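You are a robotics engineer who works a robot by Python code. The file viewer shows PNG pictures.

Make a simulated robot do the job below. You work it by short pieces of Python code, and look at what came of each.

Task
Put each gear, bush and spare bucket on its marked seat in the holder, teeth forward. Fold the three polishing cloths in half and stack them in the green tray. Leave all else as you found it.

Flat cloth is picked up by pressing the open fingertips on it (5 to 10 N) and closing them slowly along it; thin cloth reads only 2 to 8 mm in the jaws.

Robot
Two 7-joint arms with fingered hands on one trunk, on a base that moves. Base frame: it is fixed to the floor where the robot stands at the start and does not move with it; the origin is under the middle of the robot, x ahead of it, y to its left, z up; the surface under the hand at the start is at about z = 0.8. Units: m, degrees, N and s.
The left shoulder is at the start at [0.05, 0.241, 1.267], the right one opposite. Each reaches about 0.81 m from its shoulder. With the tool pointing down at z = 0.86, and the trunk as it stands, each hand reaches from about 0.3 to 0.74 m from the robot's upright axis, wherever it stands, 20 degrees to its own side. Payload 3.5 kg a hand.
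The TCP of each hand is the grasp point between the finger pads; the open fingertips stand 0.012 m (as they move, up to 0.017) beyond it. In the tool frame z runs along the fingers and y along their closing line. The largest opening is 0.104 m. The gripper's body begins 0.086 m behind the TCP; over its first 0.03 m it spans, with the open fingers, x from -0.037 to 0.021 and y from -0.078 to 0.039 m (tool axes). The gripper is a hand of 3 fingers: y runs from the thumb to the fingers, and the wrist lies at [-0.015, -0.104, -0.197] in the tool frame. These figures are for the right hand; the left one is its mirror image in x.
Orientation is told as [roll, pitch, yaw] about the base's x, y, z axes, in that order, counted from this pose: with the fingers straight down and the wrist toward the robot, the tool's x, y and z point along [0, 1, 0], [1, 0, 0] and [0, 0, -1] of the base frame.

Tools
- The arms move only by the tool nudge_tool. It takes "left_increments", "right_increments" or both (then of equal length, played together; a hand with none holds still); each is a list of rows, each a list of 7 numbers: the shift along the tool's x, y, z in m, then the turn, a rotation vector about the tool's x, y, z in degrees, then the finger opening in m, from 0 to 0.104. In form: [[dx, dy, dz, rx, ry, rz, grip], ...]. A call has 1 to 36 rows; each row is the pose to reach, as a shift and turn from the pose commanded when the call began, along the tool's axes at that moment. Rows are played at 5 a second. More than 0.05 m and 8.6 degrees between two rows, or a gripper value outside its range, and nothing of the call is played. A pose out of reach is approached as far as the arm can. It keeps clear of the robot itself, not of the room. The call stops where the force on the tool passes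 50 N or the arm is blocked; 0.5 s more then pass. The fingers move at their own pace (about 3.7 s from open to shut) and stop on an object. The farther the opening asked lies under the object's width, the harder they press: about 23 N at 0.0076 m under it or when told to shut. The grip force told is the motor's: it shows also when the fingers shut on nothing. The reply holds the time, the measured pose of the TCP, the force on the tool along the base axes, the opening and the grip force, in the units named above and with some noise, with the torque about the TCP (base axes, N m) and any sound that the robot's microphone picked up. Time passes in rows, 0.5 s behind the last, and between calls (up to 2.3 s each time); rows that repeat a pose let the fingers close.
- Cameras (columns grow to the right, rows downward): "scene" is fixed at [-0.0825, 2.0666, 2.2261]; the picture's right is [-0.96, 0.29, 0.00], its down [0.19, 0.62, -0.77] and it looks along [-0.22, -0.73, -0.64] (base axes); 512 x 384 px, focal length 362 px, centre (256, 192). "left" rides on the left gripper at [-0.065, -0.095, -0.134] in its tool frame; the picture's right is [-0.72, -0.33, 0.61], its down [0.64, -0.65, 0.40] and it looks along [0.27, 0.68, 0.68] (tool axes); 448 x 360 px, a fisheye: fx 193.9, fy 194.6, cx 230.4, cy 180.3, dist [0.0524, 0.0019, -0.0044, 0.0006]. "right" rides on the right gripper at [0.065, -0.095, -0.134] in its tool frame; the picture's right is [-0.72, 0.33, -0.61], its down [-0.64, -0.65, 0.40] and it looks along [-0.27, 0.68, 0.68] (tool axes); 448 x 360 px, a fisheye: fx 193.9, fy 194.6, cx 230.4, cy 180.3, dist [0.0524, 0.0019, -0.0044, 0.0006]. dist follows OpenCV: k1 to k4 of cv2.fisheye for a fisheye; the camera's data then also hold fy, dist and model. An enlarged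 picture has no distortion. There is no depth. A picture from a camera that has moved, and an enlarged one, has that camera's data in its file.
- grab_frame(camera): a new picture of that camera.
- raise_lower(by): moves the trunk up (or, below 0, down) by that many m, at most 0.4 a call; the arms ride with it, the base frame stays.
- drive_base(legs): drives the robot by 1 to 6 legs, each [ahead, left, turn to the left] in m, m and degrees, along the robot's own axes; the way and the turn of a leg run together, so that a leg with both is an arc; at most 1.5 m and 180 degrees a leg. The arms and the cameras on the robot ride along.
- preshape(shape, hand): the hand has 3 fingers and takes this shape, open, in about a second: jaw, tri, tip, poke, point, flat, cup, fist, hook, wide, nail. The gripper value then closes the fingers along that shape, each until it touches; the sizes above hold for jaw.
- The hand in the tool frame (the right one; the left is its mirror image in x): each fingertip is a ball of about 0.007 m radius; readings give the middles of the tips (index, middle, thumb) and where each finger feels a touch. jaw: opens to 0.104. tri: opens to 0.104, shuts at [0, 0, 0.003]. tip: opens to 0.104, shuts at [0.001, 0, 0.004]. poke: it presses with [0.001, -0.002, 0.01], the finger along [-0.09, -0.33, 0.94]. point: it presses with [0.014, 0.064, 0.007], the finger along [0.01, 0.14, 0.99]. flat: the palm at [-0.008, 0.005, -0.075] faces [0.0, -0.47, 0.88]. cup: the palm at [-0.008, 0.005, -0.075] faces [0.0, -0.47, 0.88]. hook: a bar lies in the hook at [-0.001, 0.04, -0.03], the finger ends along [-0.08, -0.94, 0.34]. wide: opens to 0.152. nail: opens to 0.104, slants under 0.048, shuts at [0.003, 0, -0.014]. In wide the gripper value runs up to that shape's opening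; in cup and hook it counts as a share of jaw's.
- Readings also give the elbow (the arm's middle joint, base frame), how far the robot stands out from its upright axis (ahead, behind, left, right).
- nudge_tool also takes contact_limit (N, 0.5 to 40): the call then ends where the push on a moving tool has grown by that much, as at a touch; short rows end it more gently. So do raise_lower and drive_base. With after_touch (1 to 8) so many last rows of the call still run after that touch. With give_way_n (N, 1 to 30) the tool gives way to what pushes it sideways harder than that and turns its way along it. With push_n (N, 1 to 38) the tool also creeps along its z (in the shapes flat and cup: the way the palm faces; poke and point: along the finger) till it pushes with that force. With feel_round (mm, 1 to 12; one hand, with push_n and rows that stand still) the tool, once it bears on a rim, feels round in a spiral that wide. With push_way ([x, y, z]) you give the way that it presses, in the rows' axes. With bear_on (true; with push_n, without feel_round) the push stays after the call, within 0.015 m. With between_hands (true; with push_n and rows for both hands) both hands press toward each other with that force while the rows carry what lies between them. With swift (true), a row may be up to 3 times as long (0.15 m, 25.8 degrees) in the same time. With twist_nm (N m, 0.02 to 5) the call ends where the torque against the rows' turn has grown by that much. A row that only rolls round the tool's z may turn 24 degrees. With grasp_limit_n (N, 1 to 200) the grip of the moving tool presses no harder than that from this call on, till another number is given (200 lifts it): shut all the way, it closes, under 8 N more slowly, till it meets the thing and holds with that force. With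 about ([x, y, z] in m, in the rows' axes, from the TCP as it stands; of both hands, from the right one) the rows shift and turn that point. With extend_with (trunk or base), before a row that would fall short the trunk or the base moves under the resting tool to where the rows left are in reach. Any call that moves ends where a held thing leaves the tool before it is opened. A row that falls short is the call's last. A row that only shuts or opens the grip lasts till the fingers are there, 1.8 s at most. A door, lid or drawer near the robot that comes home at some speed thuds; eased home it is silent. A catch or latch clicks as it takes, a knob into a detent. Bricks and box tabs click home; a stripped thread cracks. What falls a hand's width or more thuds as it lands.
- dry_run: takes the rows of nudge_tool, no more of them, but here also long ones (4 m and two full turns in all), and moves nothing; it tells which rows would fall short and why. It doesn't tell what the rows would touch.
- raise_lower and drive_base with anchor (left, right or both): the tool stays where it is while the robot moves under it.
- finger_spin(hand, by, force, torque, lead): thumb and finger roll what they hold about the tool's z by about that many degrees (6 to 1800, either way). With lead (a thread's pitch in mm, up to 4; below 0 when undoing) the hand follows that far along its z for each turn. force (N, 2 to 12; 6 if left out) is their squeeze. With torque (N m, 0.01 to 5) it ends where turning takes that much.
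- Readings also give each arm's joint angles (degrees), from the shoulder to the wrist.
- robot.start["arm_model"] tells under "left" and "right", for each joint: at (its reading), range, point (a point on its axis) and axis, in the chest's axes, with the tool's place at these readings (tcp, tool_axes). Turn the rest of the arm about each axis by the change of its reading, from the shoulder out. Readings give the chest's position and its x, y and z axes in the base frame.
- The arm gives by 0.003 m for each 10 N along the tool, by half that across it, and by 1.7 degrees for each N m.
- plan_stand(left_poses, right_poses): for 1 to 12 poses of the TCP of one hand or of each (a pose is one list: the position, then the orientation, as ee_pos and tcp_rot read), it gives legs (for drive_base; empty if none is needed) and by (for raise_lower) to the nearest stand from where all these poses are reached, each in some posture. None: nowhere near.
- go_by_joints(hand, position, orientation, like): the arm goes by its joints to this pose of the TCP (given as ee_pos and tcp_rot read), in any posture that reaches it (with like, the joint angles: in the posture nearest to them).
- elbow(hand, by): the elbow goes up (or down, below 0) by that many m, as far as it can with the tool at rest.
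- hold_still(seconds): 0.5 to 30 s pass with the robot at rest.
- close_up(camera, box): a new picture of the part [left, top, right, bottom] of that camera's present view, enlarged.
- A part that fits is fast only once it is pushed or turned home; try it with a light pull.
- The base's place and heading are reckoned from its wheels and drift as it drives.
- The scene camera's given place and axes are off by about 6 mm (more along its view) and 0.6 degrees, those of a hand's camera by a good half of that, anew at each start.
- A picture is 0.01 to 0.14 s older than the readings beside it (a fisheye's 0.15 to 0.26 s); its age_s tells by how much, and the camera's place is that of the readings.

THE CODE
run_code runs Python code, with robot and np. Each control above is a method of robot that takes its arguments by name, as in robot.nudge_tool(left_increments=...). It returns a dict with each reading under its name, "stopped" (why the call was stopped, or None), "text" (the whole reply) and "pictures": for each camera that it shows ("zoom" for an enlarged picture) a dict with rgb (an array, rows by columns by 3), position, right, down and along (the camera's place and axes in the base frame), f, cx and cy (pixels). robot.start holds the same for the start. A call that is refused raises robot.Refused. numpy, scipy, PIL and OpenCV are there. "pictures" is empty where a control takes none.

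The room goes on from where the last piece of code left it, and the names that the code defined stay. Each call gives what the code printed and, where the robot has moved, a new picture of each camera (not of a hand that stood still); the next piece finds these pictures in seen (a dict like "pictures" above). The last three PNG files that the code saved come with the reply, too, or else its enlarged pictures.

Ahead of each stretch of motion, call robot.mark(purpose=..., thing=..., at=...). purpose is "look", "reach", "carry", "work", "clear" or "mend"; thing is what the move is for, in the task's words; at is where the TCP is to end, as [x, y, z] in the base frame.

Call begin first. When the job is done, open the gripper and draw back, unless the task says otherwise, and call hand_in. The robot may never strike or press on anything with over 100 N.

Request:
begin()

```text
The code runs in /workdir/runs/start0.
t: 0.0
left_ee_pos: [0.3789, 0.2501, 1.0044]
left_tcp_rot: [0.0, 0.2, -0.1]
left_contact_force: [0.0, 0.0, 0.0]
left_wrist_torque: [0.0, 0.0, 0.0]
left_grip_width: 0.1036
left_grasp_force: 0.1
left_shape: jaw
left_fingertips: [[-0.006, 0.0579, 0.0034], [0.0112, 0.0593, 0.0035], [0.0001, -0.0589, 0.0017]]
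left_joint angles: [11.5, 22.9, -3.3, 143.7, 19.1, -109.6, 21.4]
left_elbow: [0.111, 0.356, 0.994]
right_ee_pos: [0.457, -0.1445, 1.0367]
right_tcp_rot: [0.1, 0.0, 0.0]
right_contact_force: [0.0, 0.0, 0.0]
right_wrist_torque: [0.0, 0.0, 0.0]
right_grip_width: 0.1036
right_grasp_force: 0.0
right_shape: jaw
right_fingertips: [[0.0058, 0.0574, 0.0039], [-0.0113, 0.059, 0.0035], [-0.0006, -0.0596, 0.0025]]
right_joint angles: [63.0, 39.5, -61.2, 126.0, 37.6, -98.3, 68.6]
right_elbow: [0.269, -0.413, 1.148]
trunk travel left (down, up): [-0.363, 0.391]
robot x, y, heading: [0.0015, -0.0004, -0.1]
stands out: [0.53, 0.24, 0.42, 0.48]
chest position: [0.0297, -0.0, 1.269]
chest axes: [[0.9966, 0.0, -0.0825], [0.0, 1.0, 0.0], [0.0825, 0.0, 0.9966]]
at 0 s; pictures: scene, right, left
```

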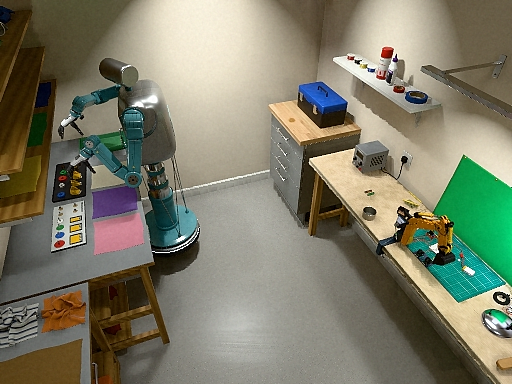

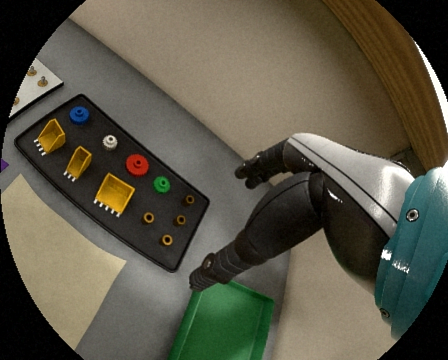

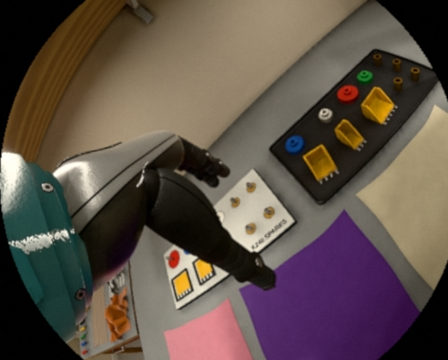

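```python
import numpy as np, cv2
from PIL import Image
print(robot.start.keys())
for k,v in robot.start['pictures'].items():
    print(k,{a:b for a,b in v.items() if a!='rgb'})
print(robot.start['arm_model'])
r=robot.close_up(camera='scene',box=[20,120,170,270])
print(r.keys(), r['text'])
z=r['pictures']['zoom'];print({a:b for a,b in z.items() if a!='rgb'}, z['rgb'].shape)
r=robot.close_up(camera='scene',box=[40,190,110,260])
r=robot.close_up(camera='scene',box=[40,145,110,215])
```

```text
dict_keys(['stopped', 'text', 't', 'left_ee_pos', 'left_tcp_rot', 'left_contact_force', 'left_wrist_torque', 'left_grip_width', 'left_grasp_force', 'left_shape', 'left_fingertips', 'left_joint angles', 'left_elbow', 'right_ee_pos', 'right_tcp_rot', 'right_contact_force', 'right_wrist_torque', 'right_grip_width', 'right_grasp_force', 'right_shape', 'right_fingertips', 'right_joint angles', 'right_elbow', 'trunk travel left (down, up)', 'robot x, y, heading', 'stands out', 'chest position', 'chest axes', 'pictures', 'arm_model'])
scene {'position': array([-0.0825,  2.0666,  2.2261]), 'right': array([-0.9572,  0.2894,  0.    ]), 'down': array([ 0.1861,  0.6155, -0.7658]), 'along': array([-0.2217, -0.733 , -0.6431]), 'f': 362.5, 'cx': 256.0, 'cy': 192.0, 'age_s': 0.109}
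right {'position': array([ 0.3617, -0.0798,  1.1706]), 'right': array([ 0.3252, -0.7203,  0.6127]), 'down': array([-0.6516, -0.6403, -0.4068]), 'along': array([ 0.6854, -0.267 , -0.6775]), 'f': 193.9, 'cx': 230.4, 'cy': 180.3, 'fy': 194.6, 'dist': array([ 0.0524,  0.0019, -0.0044,  0.0006]), 'model': 'fisheye', 'age_s': 0.179}
left {'position': array([0.2834, 0.186 , 1.1386]), 'right': array([-0.3285, -0.7184, -0.6132]), 'down': array([-0.6524,  0.6419, -0.4027]), 'along': array([ 0.683 ,  0.2678, -0.6796]), 'f': 193.9, 'cx': 230.4, 'cy': 180.3, 'fy': 194.6, 'dist': array([ 0.0524,  0.0019, -0.0044,  0.0006]), 'model': 'fisheye', 'age_s': 0.195}
{'left': {'at': [11.53, 22.89, -3.34, 143.75, 19.11, -109.62, 21.42], 'range': [[-66.0, 170.0], [-23.0, 147.0], [-147.0, 147.0], [2.0, 144.0], [-164.0, 164.0], [-115.0, 115.0], [-172.0, 172.0]], 'point': [[0.02, 0.1735, 0.0], [0.02, 0.2405, 0.0], [0.0367, 0.2757, -0.0817], [0.1038, 0.3563, -0.2672], [0.1682, 0.3309, -0.2042], [0.2501, 0.2655, -0.0465], [0.2866, 0.2654, -0.0877]], 'axis': [[0.0, -1.0, 0.0], [0.9798, 0.0, 0.1999], [-0.1842, -0.3889, 0.9027], [0.0205, -0.9197, -0.3921], [-0.4326, 0.3454, -0.8328], [-0.2756, -0.9302, -0.2426], [-0.6633, 0.0014, 0.7483]], 'slides': [False, False, False, False, False, False, False], 'tcp': [0.3698, 0.2501, -0.2349], 'tool_axes': [[0.0025, 1.0, 0.0003], [0.9968, -0.0025, 0.0794], [0.0794, 0.0001, -0.9968]]}, 'right': {'at': [63.0, 39.45, -61.15, 126.01, 37.55, -98.28, 68.58], 'range': [[-66.0, 170.0], [-23.0, 147.0], [-147.0, 147.0], [2.0, 144.0], [-164.0, 164.0], [-115.0, 115.0], [-172.0, 172.0]], 'point': [[0.02, -0.1735, 0.0], [0.02, -0.2405, 0.0], [0.0823, -0.298, -0.0317], [0.248, -0.4127, -0.1006], [0.2916, -0.3341, -0.0746], [0.3245, -0.1598, -0.0085], [0.3612, -0.1597, -0.0495]],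 'axis': [[0.0, -1.0, 0.0], [-0.454, 0.0, -0.891], [0.688, -0.6355, -0.3505], [0.1244, -0.3726, 0.9196], [0.1739, 0.9207, 0.3495], [0.6941, -0.3663, 0.6197], [0.6663, 0.0007, -0.7457]], 'slides': [False, False, False, False, False, False, False], 'tcp': [0.445, -0.1445, -0.1963], 'tool_axes': [[0.0005, 1.0, 0.0014], [0.9965, -0.0006, 0.0833], [0.0833, 0.0014, -0.9965]]}}
dict_keys(['stopped', 'text', '2.56 times; it has an f, cx and cy of its own', 'pictures']) 2.56 times; it has an f, cx and cy of its own
{'position': array([-0.0825,  2.0666,  2.2261]), 'right': array([-0.9572,  0.2894,  0.    ]), 'down': array([ 0.1861,  0.6155, -0.7658]), 'along': array([-0.2217, -0.733 , -0.6431]), 'f': 927.9, 'cx': 655.4, 'cy': 184.3, 'age_s': 0.109} (384, 512, 3)
at 0 s; pictures: 002_zoom.png, 003_zoom.png, 004_zoom.png
```

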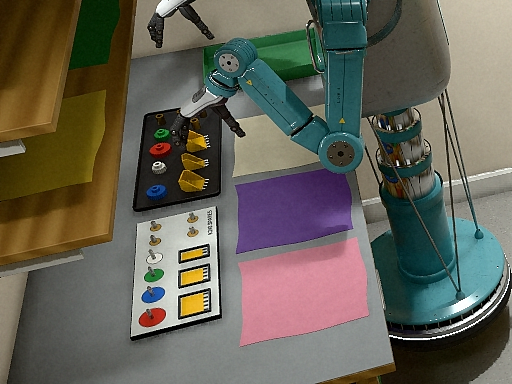

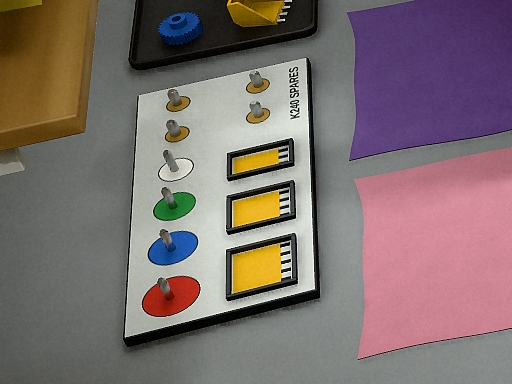

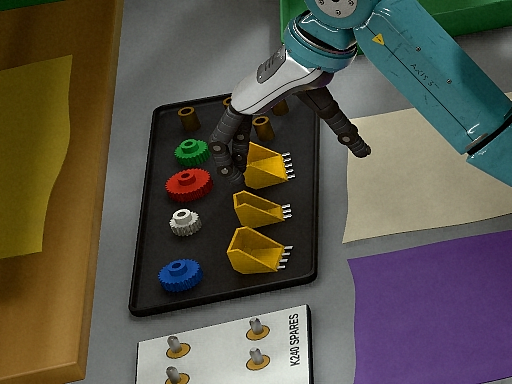

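```python
S={}
def zoom(cam,box,name=None):
    r=robot.close_up(camera=cam,box=box)
    z=r['pictures']['zoom']
    if name: S[name]=z
    return z
z=zoom('right',[10,85,130,185],'r1');print({a:b for a,b in z.items() if a!='rgb'}, z['rgb'].shape)
z=zoom('right',[90,145,220,275],'r2');print({a:b for a,b in z.items() if a!='rgb'}, z['rgb'].shape)
z=zoom('left',[160,160,310,310],'l1');print({a:b for a,b in z.items() if a!='rgb'}, z['rgb'].shape)
```

```text
{'position': array([ 0.3617, -0.0798,  1.1706]), 'right': array([ 0.3252, -0.7203,  0.6127]), 'down': array([-0.6516, -0.6403, -0.4068]), 'along': array([ 0.6854, -0.267 , -0.6775]), 'f': 205.2, 'cx': 439.8, 'cy': 439.8, 'age_s': 0.179} (448, 448, 3)
{'position': array([ 0.3617, -0.0798,  1.1706]), 'right': array([ 0.3252, -0.7203,  0.6127]), 'down': array([-0.6516, -0.6403, -0.4068]), 'along': array([ 0.6854, -0.267 , -0.6775]), 'f': 512.5, 'cx': 475.6, 'cy': 119.3, 'age_s': 0.179} (448, 448, 3)
{'position': array([0.2834, 0.186 , 1.1386]), 'right': array([-0.3285, -0.7184, -0.6132]), 'down': array([-0.6524,  0.6419, -0.4027]), 'along': array([ 0.683 ,  0.2678, -0.6796]), 'f': 479.9, 'cx': 208.7, 'cy': 56.2, 'age_s': 0.195} (448, 448, 3)
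at 0 s; pictures: 005_zoom.png, 006_zoom.png, 007_zoom.png
```

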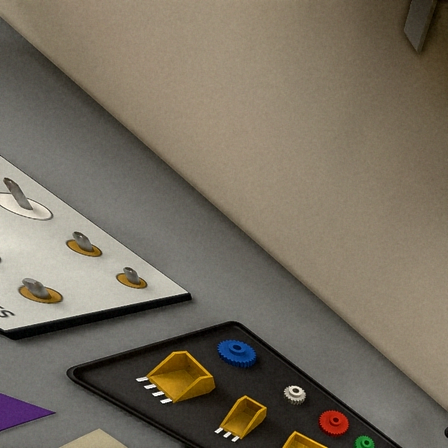

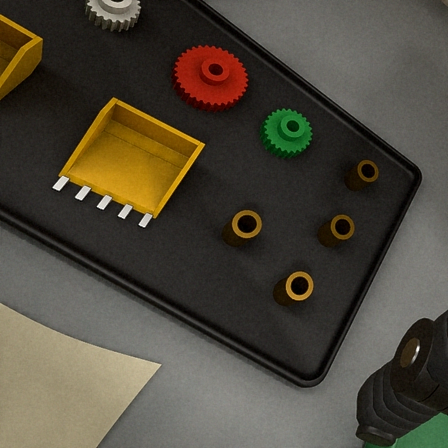

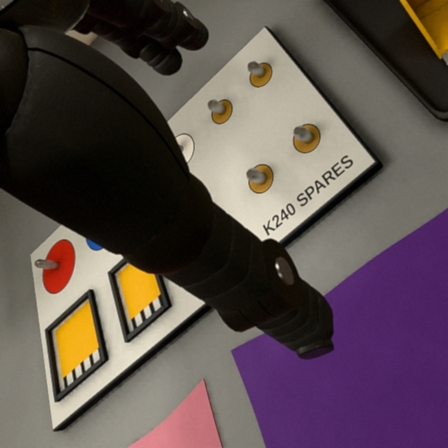

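```python
z=zoom('left',[265,90,385,210],'l2')
z=zoom('left',[330,40,440,140],'l3')
z=zoom('scene',[60,115,140,195],'s_tray')
```

```text
at 0 s; pictures: 008_zoom.png, 009_zoom.png, 010_zoom.png
```

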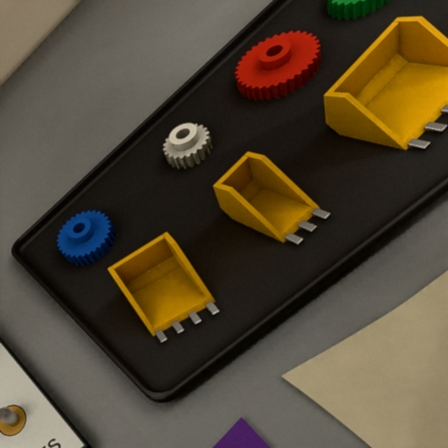

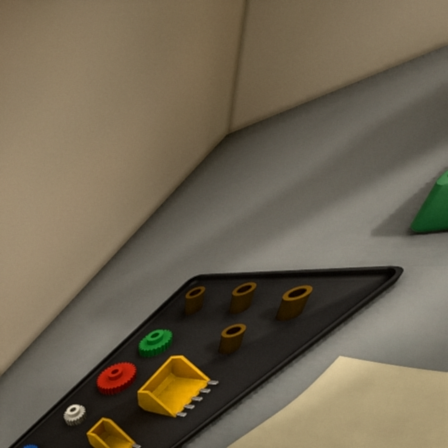

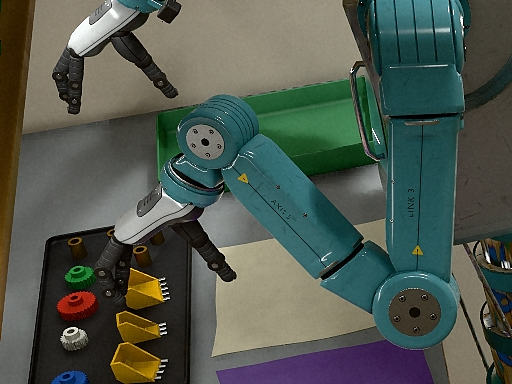

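```python
from scipy.spatial.transform import Rotation as Rot
def cam_R(c): return np.stack([c['right'],c['down'],c['along']],1)
def project(c,P):
    P=np.asarray(P,float); sh=P.shape[:-1]
    Q=(P.reshape(-1,3)-c['position'])@cam_R(c)
    if c.get('model')=='fisheye':
        r=np.hypot(Q[:,0],Q[:,1]); th=np.arctan2(r,Q[:,2]); k=c['dist']
        td=th*(1+k[0]*th**2+k[1]*th**4+k[2]*th**6+k[3]*th**8)
        s=td/np.maximum(r,1e-9)
        u=c['f']*Q[:,0]*s+c['cx']; v=c['fy']*Q[:,1]*s+c['cy']
    else:
        zz=np.where(Q[:,2]>1e-3,Q[:,2],np.nan)
        u=c['f']*Q[:,0]/zz+c['cx']; v=c.get('fy',c['f'])*Q[:,1]/zz+c['cy']
    return np.stack([u,v],-1).reshape(*sh,2)
def ray(c,u,v):
    x=(u-c['cx'])/c['f']; y=(v-c['cy'])/c.get('fy',c['f'])
    if c.get('model')=='fisheye':
        td=np.hypot(x,y); th=td; k=c['dist']
        for _ in range(30):
            th=td/(1+k[0]*th**2+k[1]*th**4+k[2]*th**6+k[3]*th**8)
        d=np.array([x/td*np.sin(th),y/td*np.sin(th),np.cos(th)])
    else: d=np.array([x,y,1.])
    d=cam_R(c)@d
    return d/np.linalg.norm(d)
def hit(c,u,v,z):
    d=ray(c,u,v); t=(z-c['position'][2])/d[2]
    return c['position']+t*d
def tri(obs):
    A=np.zeros((3,3));b=np.zeros(3)
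    for c,u,v in obs:
        d=ray(c,u,v);M=np.eye(3)-np.outer(d,d);A+=M;b+=M@c['position']
    P=np.linalg.solve(A,b)
    res=[np.linalg.norm(np.cross(P-c['position'],ray(c,u,v))) for c,u,v in obs]
    return P,np.round(res,4)
def ortho(c,xr,yr,z,res=0.001,grid=0.05):
    # image: up = +x, left = +y
    xs=np.arange(xr[1],xr[0],-res); ys=np.arange(yr[1],yr[0],-res)
    X,Y=np.meshgrid(xs,ys,indexing='ij')
    uv=project(c,np.stack([X,Y,np.full_like(X,z)],-1)).astype(np.float32)
    uv=np.nan_to_num(uv,nan=-10)
    im=cv2.remap(np.ascontiguousarray(c['rgb']),uv[...,0]-0.5,uv[...,1]-0.5,cv2.INTER_CUBIC)
    if grid:
        ov=im.copy()
        for x in np.arange(np.ceil(xr[0]/grid)*grid,xr[1],grid):
            r=int(round((xr[1]-x)/res)); cv2.line(ov,(0,r),(im.shape[1],r),(255,255,255),1)
        for y in np.arange(np.ceil(yr[0]/grid)*grid,yr[1],grid):
            r=int(round((yr[1]-y)/res)); cv2.line(ov,(r,0),(r,im.shape[0]),(255,255,255),1)
        im=cv2.addWeighted(im,0.75,ov,0.25,0)
        for x in np.arange(np.ceil(xr[0]/grid)*grid,xr[1],grid):
            r=int(round((xr[1]-x)/res)); cv2.putText(im,'%.3f'%x if grid<0.01 else '%.2f'%x,(0,r-2),cv2.FONT_HERSHEY_SIMPLEX,0.35,(0,255,255),1)
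        for y in np.arange(np.ceil(yr[0]/grid)*grid,yr[1],grid):
            r=int(round((yr[1]-y)/res)); cv2.putText(im,'%.3f'%y if grid<0.01 else '%.2f'%y,(r+1,10),cv2.FONT_HERSHEY_SIMPLEX,0.35,(0,255,255),1)
    return im
def save(im,name): Image.fromarray(im).save(name)
P0=robot.start['pictures']
save(ortho(P0['right'],(0.1,0.85),(-0.7,0.7),0.8,0.0015),'o_r.png')
save(ortho(P0['left'],(0.1,0.85),(-0.7,0.7),0.8,0.0015),'o_l.png')
z=zoom('scene',[10,110,190,290],'s_all')
save(ortho(z,(0.1,0.85),(-0.7,0.7),0.8,0.0015),'o_s.png')
```

```text
at 0 s; pictures: o_r.png, o_l.png, o_s.png
```

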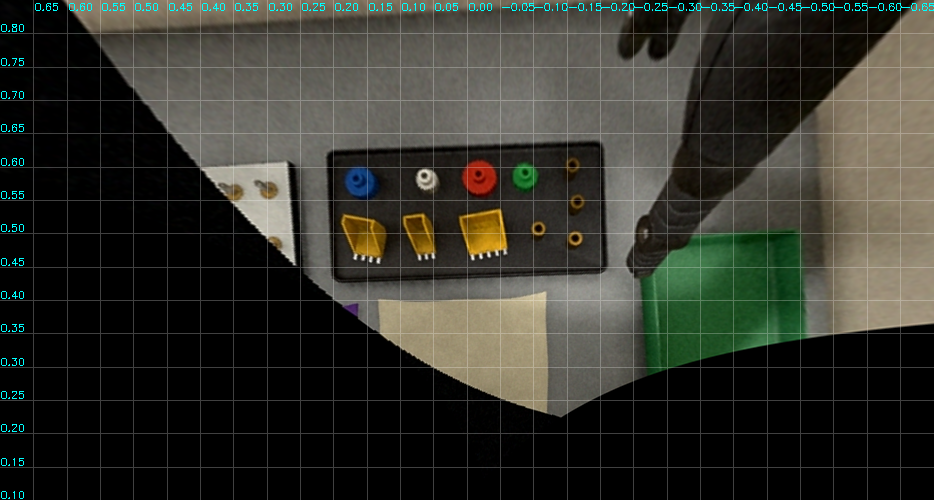

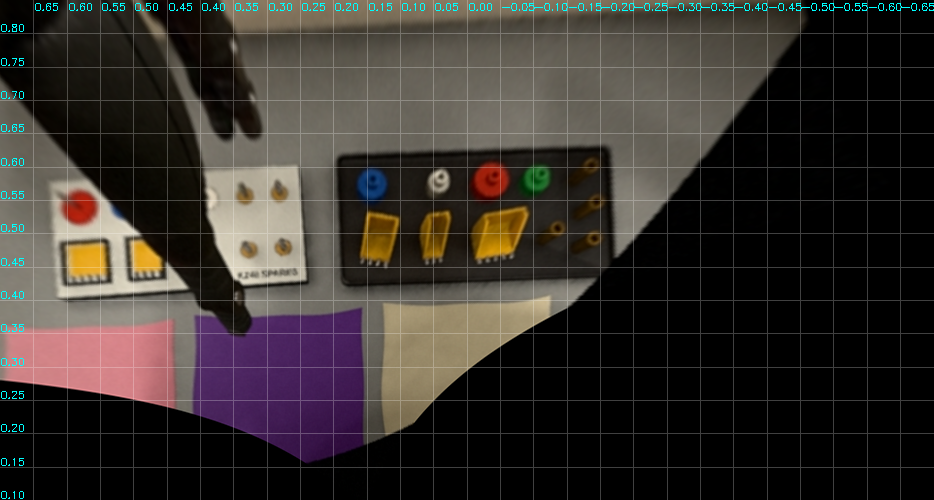

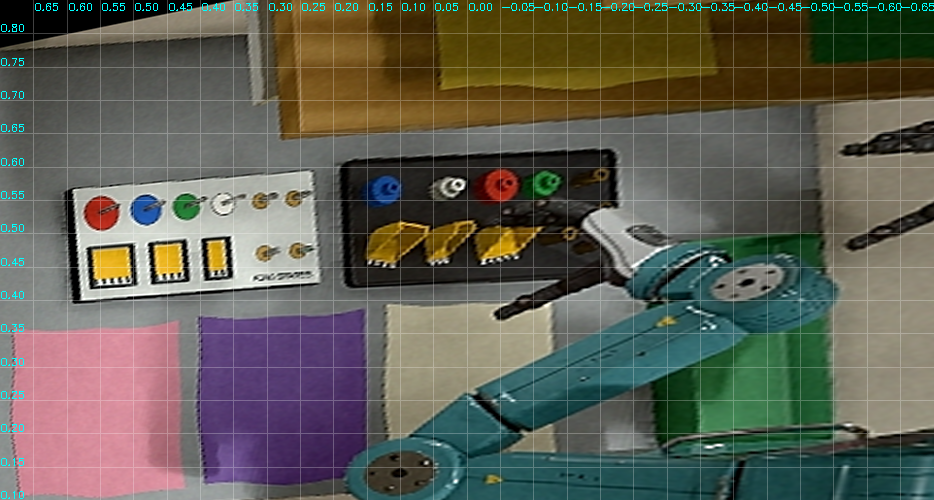

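```python
z=zoom('scene',[40,50,240,270],'s_body')
z=zoom('scene',[0,0,140,240],'s_shelf')
z=zoom('scene',[85,170,165,260],'s_cloth')
```

```text
at 0 s; pictures: 012_zoom.png, 013_zoom.png, 014_zoom.png
```

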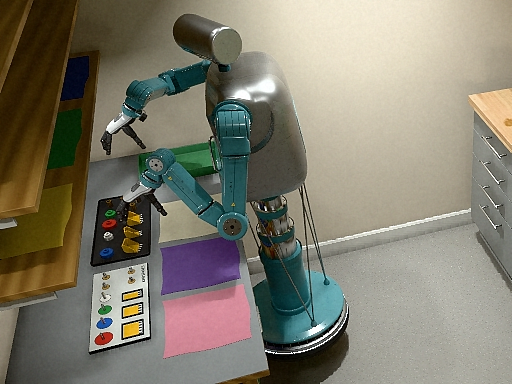

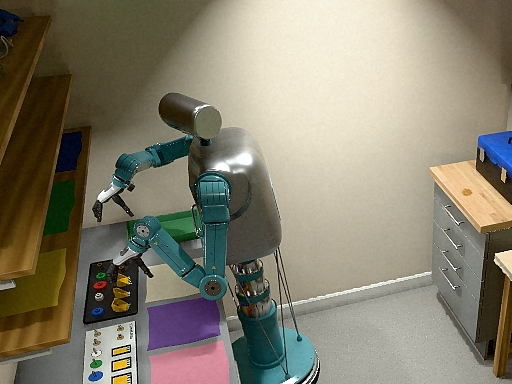

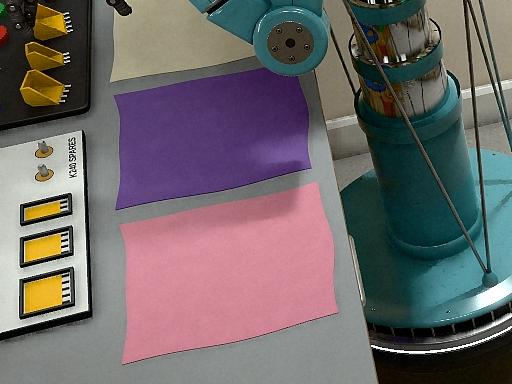

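```python
def big(im,s=2): return cv2.resize(im,None,fx=s,fy=s,interpolation=cv2.INTER_CUBIC)
save(big(P0['right']['rgb']),'a.png'); save(big(P0['left']['rgb']),'b.png'); save(big(P0['scene']['rgb'][:, :256],3),'c.png')
```

```text
at 0 s; pictures: a.png, b.png, c.png
```

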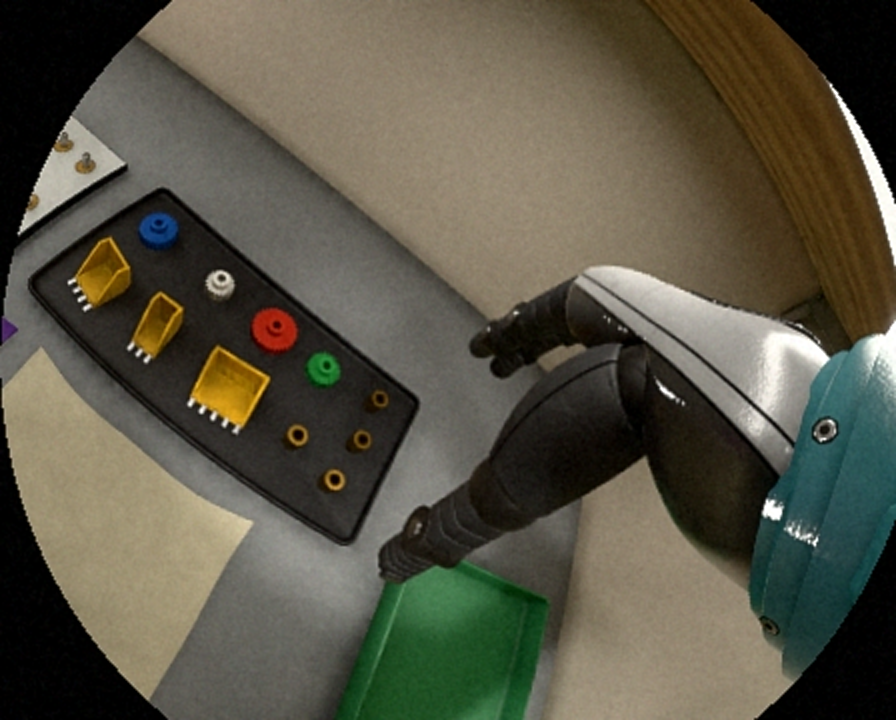

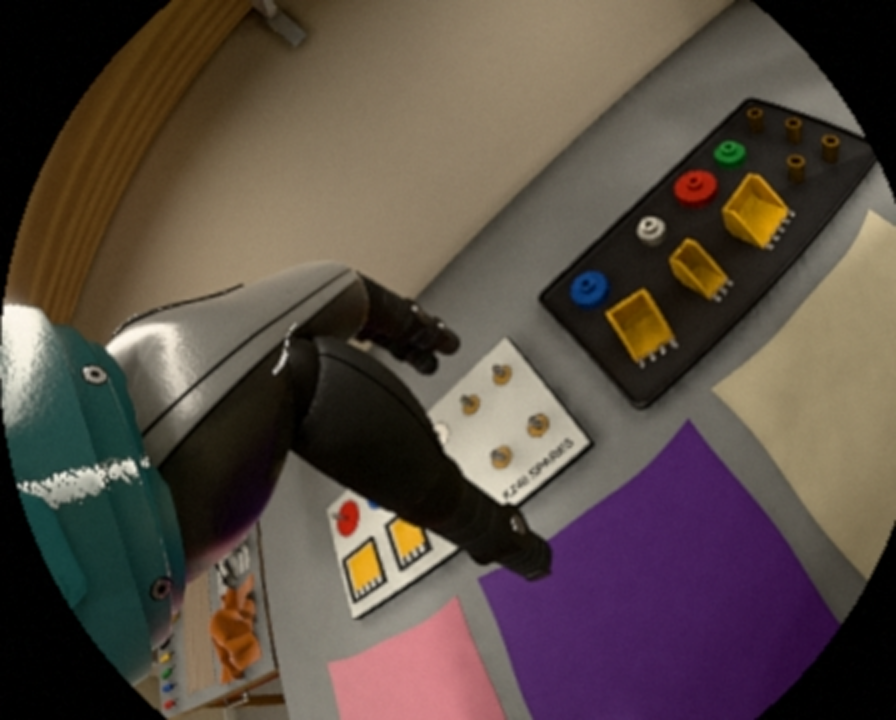

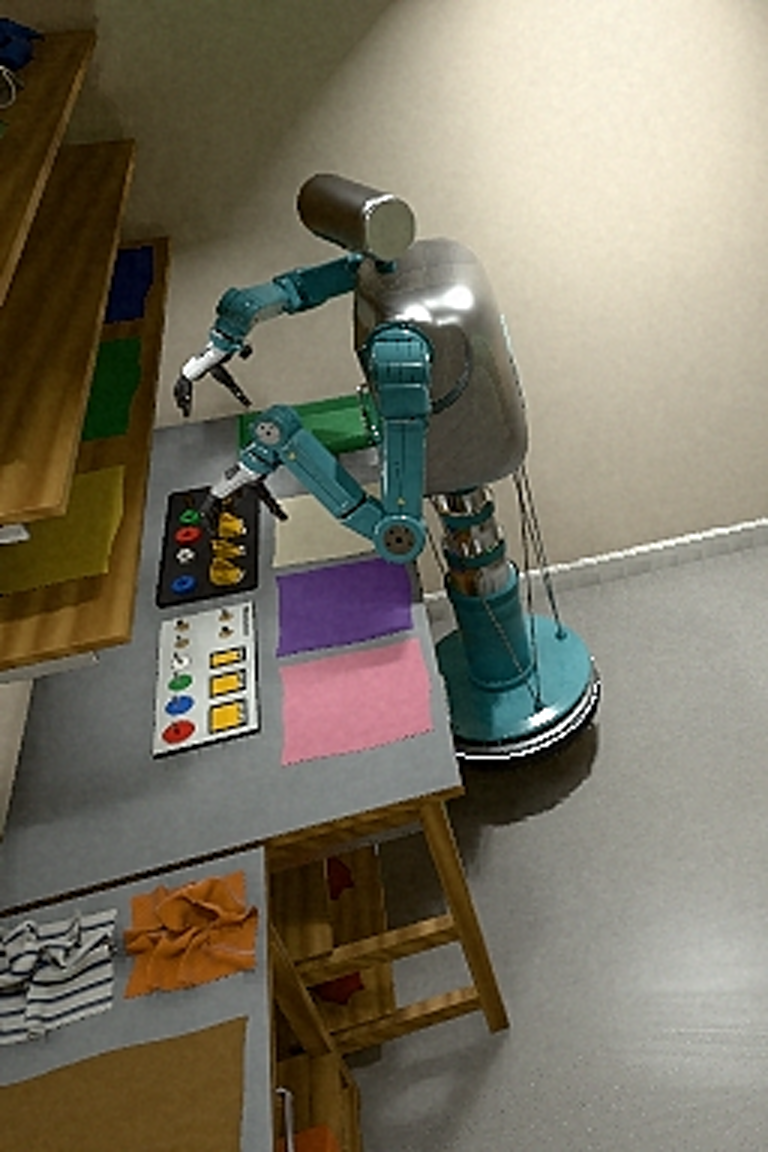

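```python
R0,L0,C0=P0['right'],P0['left'],P0['scene']
def plane(c,a,b):
    n=np.cross(ray(c,*a),ray(c,*b)); n/=np.linalg.norm(n); return n,n@c['position']
def online(pl,c,u,v):
    n,d=pl; r=ray(c,u,v); t=(d-n@c['position'])/(n@r); return c['position']+t*r
pl=plane(C0,(168/3,240/3),(131/3,640/3))
for p in [(830/2,85/2),(870/2,165/2),(894/2,235/2)]: print('front',online(pl,R0,*p).round(3))
for p in [(645/2,0),(760/2,150/2),(840/2,320/2)]:
    r=ray(R0,*p); t=(0.81-R0['position'][0])/r[0]; print('rear',(R0['position']+t*r).round(3))
for h in [1.2,1.3,1.4]:
    print(h,hit(C0,131/3,640/3,h).round(3),hit(C0,168/3,240/3,h).round(3))
# table height from cloth corners
print(tri([(R0,252/2,522/2),(L0,870/2,210/2)]))
print(tri([(R0,42/2,348/2),(L0,712/2,390/2),(C0,275/3,566/3)]))
print(tri([(R0,18/2,329/2),(L0,690/2,421/2),(C0,277/3,573/3)]))
for x,y in [(460/3,785/3),(428/3,620/3),(0,912/3),(238/3,420/3)]: print(hit(C0,x,y,0.8).round(3))
```

```text
front [ 0.495 -0.124  1.226]
front [ 0.497 -0.155  1.227]
front [ 0.499 -0.185  1.228]
rear [ 0.81  -0.054  1.246]
rear [ 0.81  -0.244  1.248]
rear [ 0.81  -0.503  1.25 ]
1.2 [0.439 0.775 1.2  ] [ 0.546 -0.667  1.2  ]
1.3 [0.388 0.901 1.3  ] [ 0.485 -0.4    1.3  ]
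1.4 [0.338 1.027 1.4  ] [ 0.423 -0.134  1.4  ]
(array([ 0.40780359, -0.11747657,  0.80689677]), array([0.0041, 0.0041]))
(array([0.39368057, 0.12663971, 0.80742013]), array([0.0074, 0.0012, 0.0065]))
(array([0.38651719, 0.15724486, 0.81052287]), array([0.0082, 0.0032, 0.0056]))
[0.071 0.809 0.8  ]
[0.098 0.377 0.8  ]
[0.747 0.855 0.8  ]
[ 0.501 -0.507  0.8  ]
at 0 s; pictures: none, as the robot has not moved
```

```python
for x,y in [(432,615),(768,545),(600,580)]: print('baseboard',hit(C0,x/3,y/3,0.0).round(3))
for x,y in [(155,428),(240,417)]: print('table end',hit(C0,x/3,y/3,0.8).round(3))
def onY(c,u,v,y):
    d=ray(c,u,v); return c['position']+d*(y-c['position'][1])/d[1]
for x,y in [(430,495),(510,478),(527,450)]: print('torso',onY(C0,x/3,y/3,0.15).round(3))
for x,y in [(362,385),(372,445)]: print('handle',onY(C0,x/3,y/3,0.0).round(3))
for x,y in [(600,690),(510,757)]: print('base',hit(C0,x/3,y/3,0.1).round(3))
RD=np.array([[0,1,0],[1,0,0],[0,0,-1.]]).T
def Rof(rpy): return Rot.from_euler('xyz',rpy,degrees=True).as_matrix()@RD
def rpy_of(R): return Rot.from_matrix(R@RD.T).as_euler('xyz',degrees=True)
st=dict(robot.start)
def relrow(h,p,rpy,g,p0=None,R0_=None):
    p0=np.array(st[h+'_ee_pos']) if p0 is None else p0
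    R0_=Rof(st[h+'_tcp_rot']) if R0_ is None else R0_
    return list(R0_.T@(np.array(p)-p0))+list(Rot.from_matrix(R0_.T@Rof(rpy)).as_rotvec(degrees=True))+[g]
def dry(h,p,rpy):
    r=robot.dry_run(**{h+'_increments':[relrow(h,p,rpy,0.06)]})
    return r['text']
for p,yaw in [((0.59,-0.15,0.83),-35),((0.49,-0.15,0.83),-40),((0.58,-0.09,0.82),-35),((0.58,-0.02,0.82),-25),((0.57,0.15,0.82),-10),((0.535,0.555,0.82),0),((0.535,0.555,0.82),25),((0.5,-0.03,0.83),-90),((0.46,0.53,0.83),-90),((0.46,0.45,0.83),-90),((0.46,0.53,0.83),90)]:
    print(p,yaw,dry('left',p,(0,0,yaw)))
```

```text
baseboard [ 0.185 -0.59   0.   ]
baseboard [-0.896 -0.623  0.   ]
baseboard [-0.335 -0.606  0.   ]
table end [ 0.692 -0.527  0.8  ]
table end [ 0.497 -0.52   0.8  ]
torso [0.054 0.15  0.933]
torso [-0.108  0.15   0.942]
torso [-0.151  0.15   1.003]
handle [0.142 0.    1.119]
handle [0.154 0.    0.979]
base [-0.242 -0.03   0.1  ]
base [0.018 0.137 0.1  ]
(0.59, -0.15, 0.83) -35 left hand would fall short: row 1 (row 1: joint 2 at its end (1 is at the shoulder); short by 0.032 m and 2.0 degrees; the last pose is in reach with the trunk moved by -0.15 m; with extend_with the robot looks for a place from which the rows are in reach)
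left fingertips at the last pose, as now bent (base frame): [[0.634, -0.188, 0.827], [0.644, -0.175, 0.826], [0.541, -0.116, 0.828]]
(0.49, -0.15, 0.83) -40 every row is in reach
left fingertips at the last pose, as now bent (base frame): [[0.53, -0.192, 0.827], [0.542, -0.18, 0.826], [0.445, -0.112, 0.828]]
(0.58, -0.09, 0.82) -35 every row is in reach
left fingertips at the last pose, as now bent (base frame): [[0.624, -0.128, 0.817], [0.634, -0.115, 0.816], [0.531, -0.056, 0.818]]
(0.58, -0.02, 0.82) -25 every row is in reach
left fingertips at the last pose, as now bent (base frame): [[0.63, -0.05, 0.817], [0.638, -0.035, 0.816], [0.526, 0.005, 0.818]]
(0.57, 0.15, 0.82) -10 every row is in reach
left fingertips at the last pose, as now bent (base frame): [[0.626, 0.134, 0.817], [0.63, 0.15, 0.816], [0.512, 0.16, 0.818]]
(0.535, 0.555, 0.82) 0 every row is in reach
left fingertips at the last pose, as now bent (base frame): [[0.593, 0.549, 0.817], [0.594, 0.566, 0.816], [0.476, 0.555, 0.818]]
(0.535, 0.555, 0.82) 25 every row is in reach
left fingertips at the last pose, as now bent (base frame): [[0.59, 0.574, 0.817], [0.584, 0.59, 0.816], [0.482, 0.53, 0.818]]
(0.5, -0.03, 0.83) -90 every row is in reach
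left fingertips at the last pose, as now bent (base frame): [[0.494, -0.088, 0.827], [0.511, -0.089, 0.826], [0.5, 0.029, 0.828]]
(0.46, 0.53, 0.83) -90 left hand would fall short: row 1 (row 1: the arm is stretched; short by 0.038 m and 10.0 degrees; the last pose is in reach with the trunk moved by -0.2 m; with extend_with the robot looks for a place from which the rows are in reach)
left fingertips at the last pose, as now bent (base frame): [[0.454, 0.472, 0.827], [0.471, 0.471, 0.826], [0.46, 0.589, 0.828]]
(0.46, 0.45, 0.83) -90 every row is in reach
left fingertips at the last pose, as now bent (base frame): [[0.454, 0.392, 0.827], [0.471, 0.391, 0.826], [0.46, 0.509, 0.828]]
(0.46, 0.53, 0.83) 90 every row is in reach
left fingertips at the last pose, as now bent (base frame): [[0.466, 0.588, 0.827], [0.449, 0.589, 0.826], [0.46, 0.471, 0.828]]
at 0 s; pictures: scene
```

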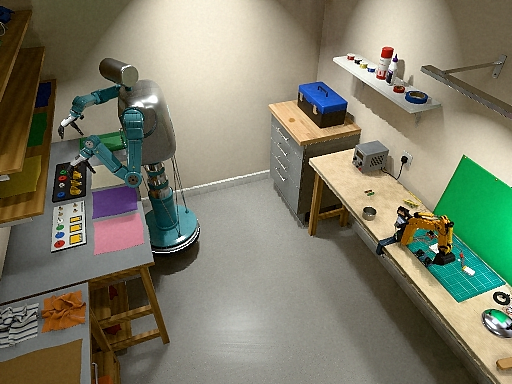

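```python
CUR={'left':P0['left'],'right':P0['right'],'scene':P0['scene']}
def zat(cam,P,half=30,name=None):
    c=CUR[cam]; u,v=project(c,np.array(P))
    W,H=(512,384) if cam=='scene' else (448,360)
    u=min(max(u,half),W-half); v=min(max(v,half),H-half)
    return zoom(cam,[int(u-half),int(v-half),int(u+half),int(v+half)],name)
a=zat('right',(0.54,-0.135,0.815),36,'r0_bush')
b=zat('right',(0.57,-0.04,0.815),36,'r0_gear')
c=zat('left',(0.57,0.11,0.815),36,'l0_gear')
save(big(a['rgb']),'a.png');save(big(b['rgb']),'b.png');save(big(c['rgb']),'c.png')
for k in (a,b,c): print(k['f'],k['cx'],k['cy'])
```

```text
1044.5 579.6 33.4
967.7 715.2 272.4
966.4 -184.8 504.8
at 0 s; pictures: a.png, b.png, c.png
```

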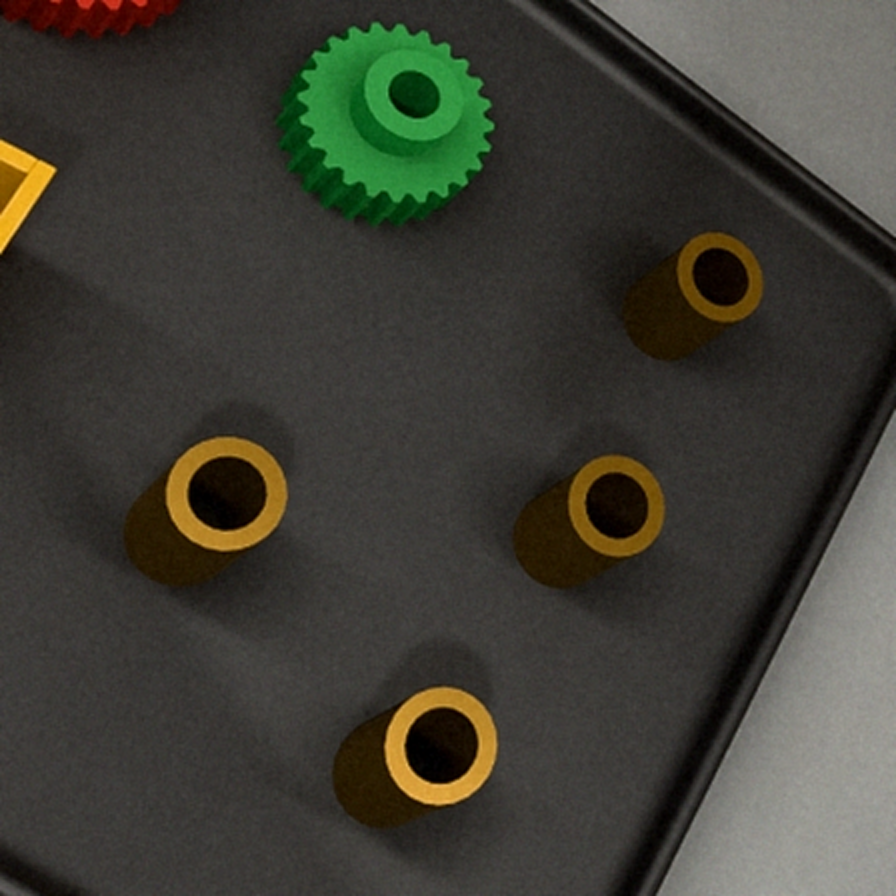

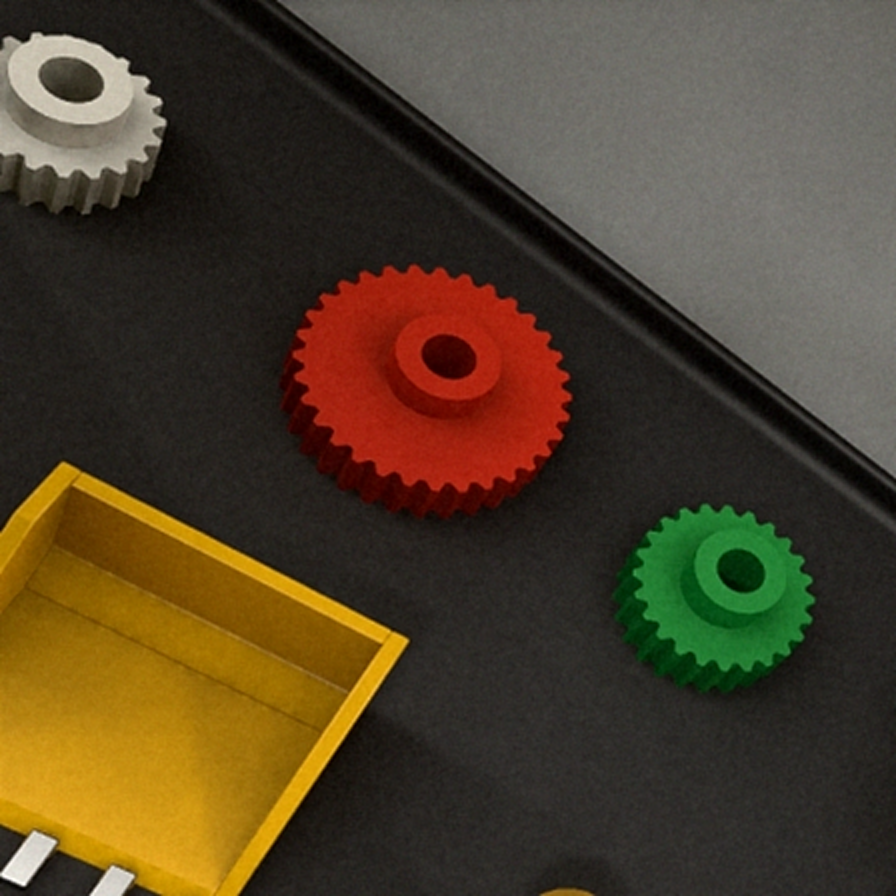

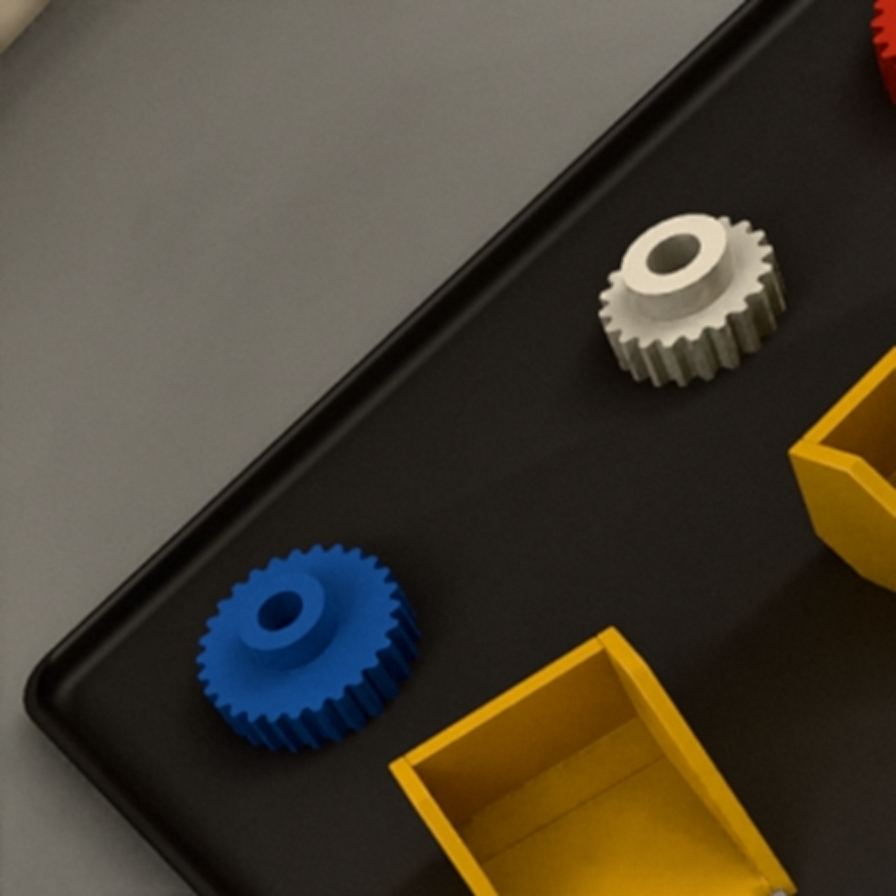

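```python
from scipy.optimize import least_squares
from scipy.ndimage import map_coordinates, gaussian_filter
def samp(c,P,sig=0.8):
    key=('_f',sig)
    if key not in c: c[key]=np.stack([gaussian_filter(np.sqrt(c['rgb'][...,i].astype(float)),sig) for i in range(3)],-1)
    uv=project(c,P); im=c[key]
    return np.stack([map_coordinates(im[...,i],[uv[...,1]-0.5,uv[...,0]-0.5],order=1,mode='nearest') for i in range(3)],-1)
def fitcirc(c,P,r,win=0.0015,sign=0,arc=None,it=4,fixr=False):
    P=np.array(P,float)
    an=np.linspace(0,2*np.pi,90,endpoint=False) if arc is None else np.radians(np.linspace(arc[0],arc[1],60))
    U=np.stack([np.cos(an),np.sin(an),0*an],-1)
    for k in range(it):
        rs=r+np.linspace(-win,win,61)
        V=samp(c,P+U[:,None,:]*rs[None,:,None])
        G=np.gradient(V,axis=1)
        g=np.linalg.norm(G,axis=-1) if sign==0 else sign*G.sum(-1)
        j=g.argmax(1); w=np.maximum(g.max(1),1e-6); w=np.minimum(w/np.median(w),1)
        E=P[:2]+U[:,:2]*rs[j][:,None]
        f=lambda q:(np.linalg.norm(E-q[:2],axis=1)-(r if fixr else q[2]))*w*1000
        s=least_squares(f,[P[0],P[1],r],loss='cauchy',f_scale=0.15,x_scale=1e-3)
        P[:2]=s.x[:2]
        if not fixr: r=s.x[2]
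        win=max(win*0.6,0.0007)
    return P,r,np.median(np.abs(s.fun))
def draw(c,circs=(),pts=(),s=2,polys=()):
    im=big(c['rgb'],s).copy()
    for P,r in circs:
        an=np.linspace(0,2*np.pi,40)
        uv=project(c,np.array(P)+r*np.stack([np.cos(an),np.sin(an),0*an],-1))*s-0.5
        for q in uv:
            if np.all(np.abs(q)<1e4): cv2.circle(im,(int(round(q[0])),int(round(q[1]))),1,(255,0,255),-1)
    for P in pts:
        q=project(c,np.array(P))*s-0.5
        if np.all(np.abs(q)<1e4): cv2.drawMarker(im,(int(round(q[0])),int(round(q[1]))),(0,255,255),cv2.MARKER_CROSS,10,1)
    for pl in polys:
        uv=project(c,np.array(pl))*s-0.5
        cv2.polylines(im,[np.round(uv*16).astype(np.int32)],True,(255,0,255),1,cv2.LINE_AA,4)
    return im
OBS=[]  # (name, cam, picture, uv)
def obs(name,cam,c,P): OBS.append((name,cam,c,project(c,np.array(P))))
l4=zat('left',(0.58,-0.05,0.815),36,'l0_gear2')
r4=zat('right',(0.57,0.11,0.815),36,'r0_gear2')
def t(c,u,v,z,r,sign=1):
    P,r,e=fitcirc(c,hit(c,u/2,v/2,z),r,sign=sign); return P,r,e
for nm,c,u,v,r in [('green',S['r0_bush'],414,94,.004),('b1',S['r0_bush'],227,493,.005),('b2',S['r0_bush'],441,745,.005),('b3',S['r0_bush'],616,505,.005),('b4',S['r0_bush'],720,276,.005),('red',S['r0_gear'],449,356,.004),('white',S['r0_gear'],71,79,.004),('blue',S['l0_gear'],281,610,.004),('white',S['l0_gear'],673,254,.004)]:
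    P,rr,e=t(c,u,v,0.825,r); P2,r2,e2=fitcirc(c,P,0.008,sign=-1)
    print(nm,P.round(4),round(rr*2000,2),round(e,2),P2.round(4),round(r2*2000,2),round(e2,2))
save(big(l4['rgb']),'a.png');save(big(r4['rgb']),'b.png')
```

```text
green [ 0.5767 -0.087   0.825 ] 9.32 0.07 [ 0.5766 -0.087   0.825 ] 18.15 0.05
b1 [ 0.4979 -0.1053  0.825 ] 11.92 0.05 [ 0.4978 -0.1054  0.825 ] 18.46 0.05
b2 [ 0.4843 -0.1569  0.825 ] 11.89 0.05 [ 0.4843 -0.1569  0.825 ] 18.44 0.05
b3 [ 0.5357 -0.1602  0.825 ] 11.9 0.07 [ 0.5357 -0.1602  0.825 ] 18.5 0.05
b4 [ 0.5867 -0.1533  0.825 ] 11.86 0.07 [ 0.5867 -0.1533  0.825 ] 18.48 0.07
red [ 0.5744 -0.0214  0.825 ] 9.35 0.08 [ 0.5744 -0.0214  0.825 ] 18.25 0.08
white [0.5716 0.0545 0.825 ] 9.43 0.07 [0.5717 0.0545 0.825 ] 18.4 0.09
blue [0.5597 0.1445 0.825 ] 9.01 0.1 [0.5595 0.1445 0.825 ] 17.96 0.06
white [0.563  0.0497 0.825 ] 9.03 0.1 [0.5632 0.0496 0.825 ] 18.15 0.12
at 0 s; pictures: a.png, b.png
```

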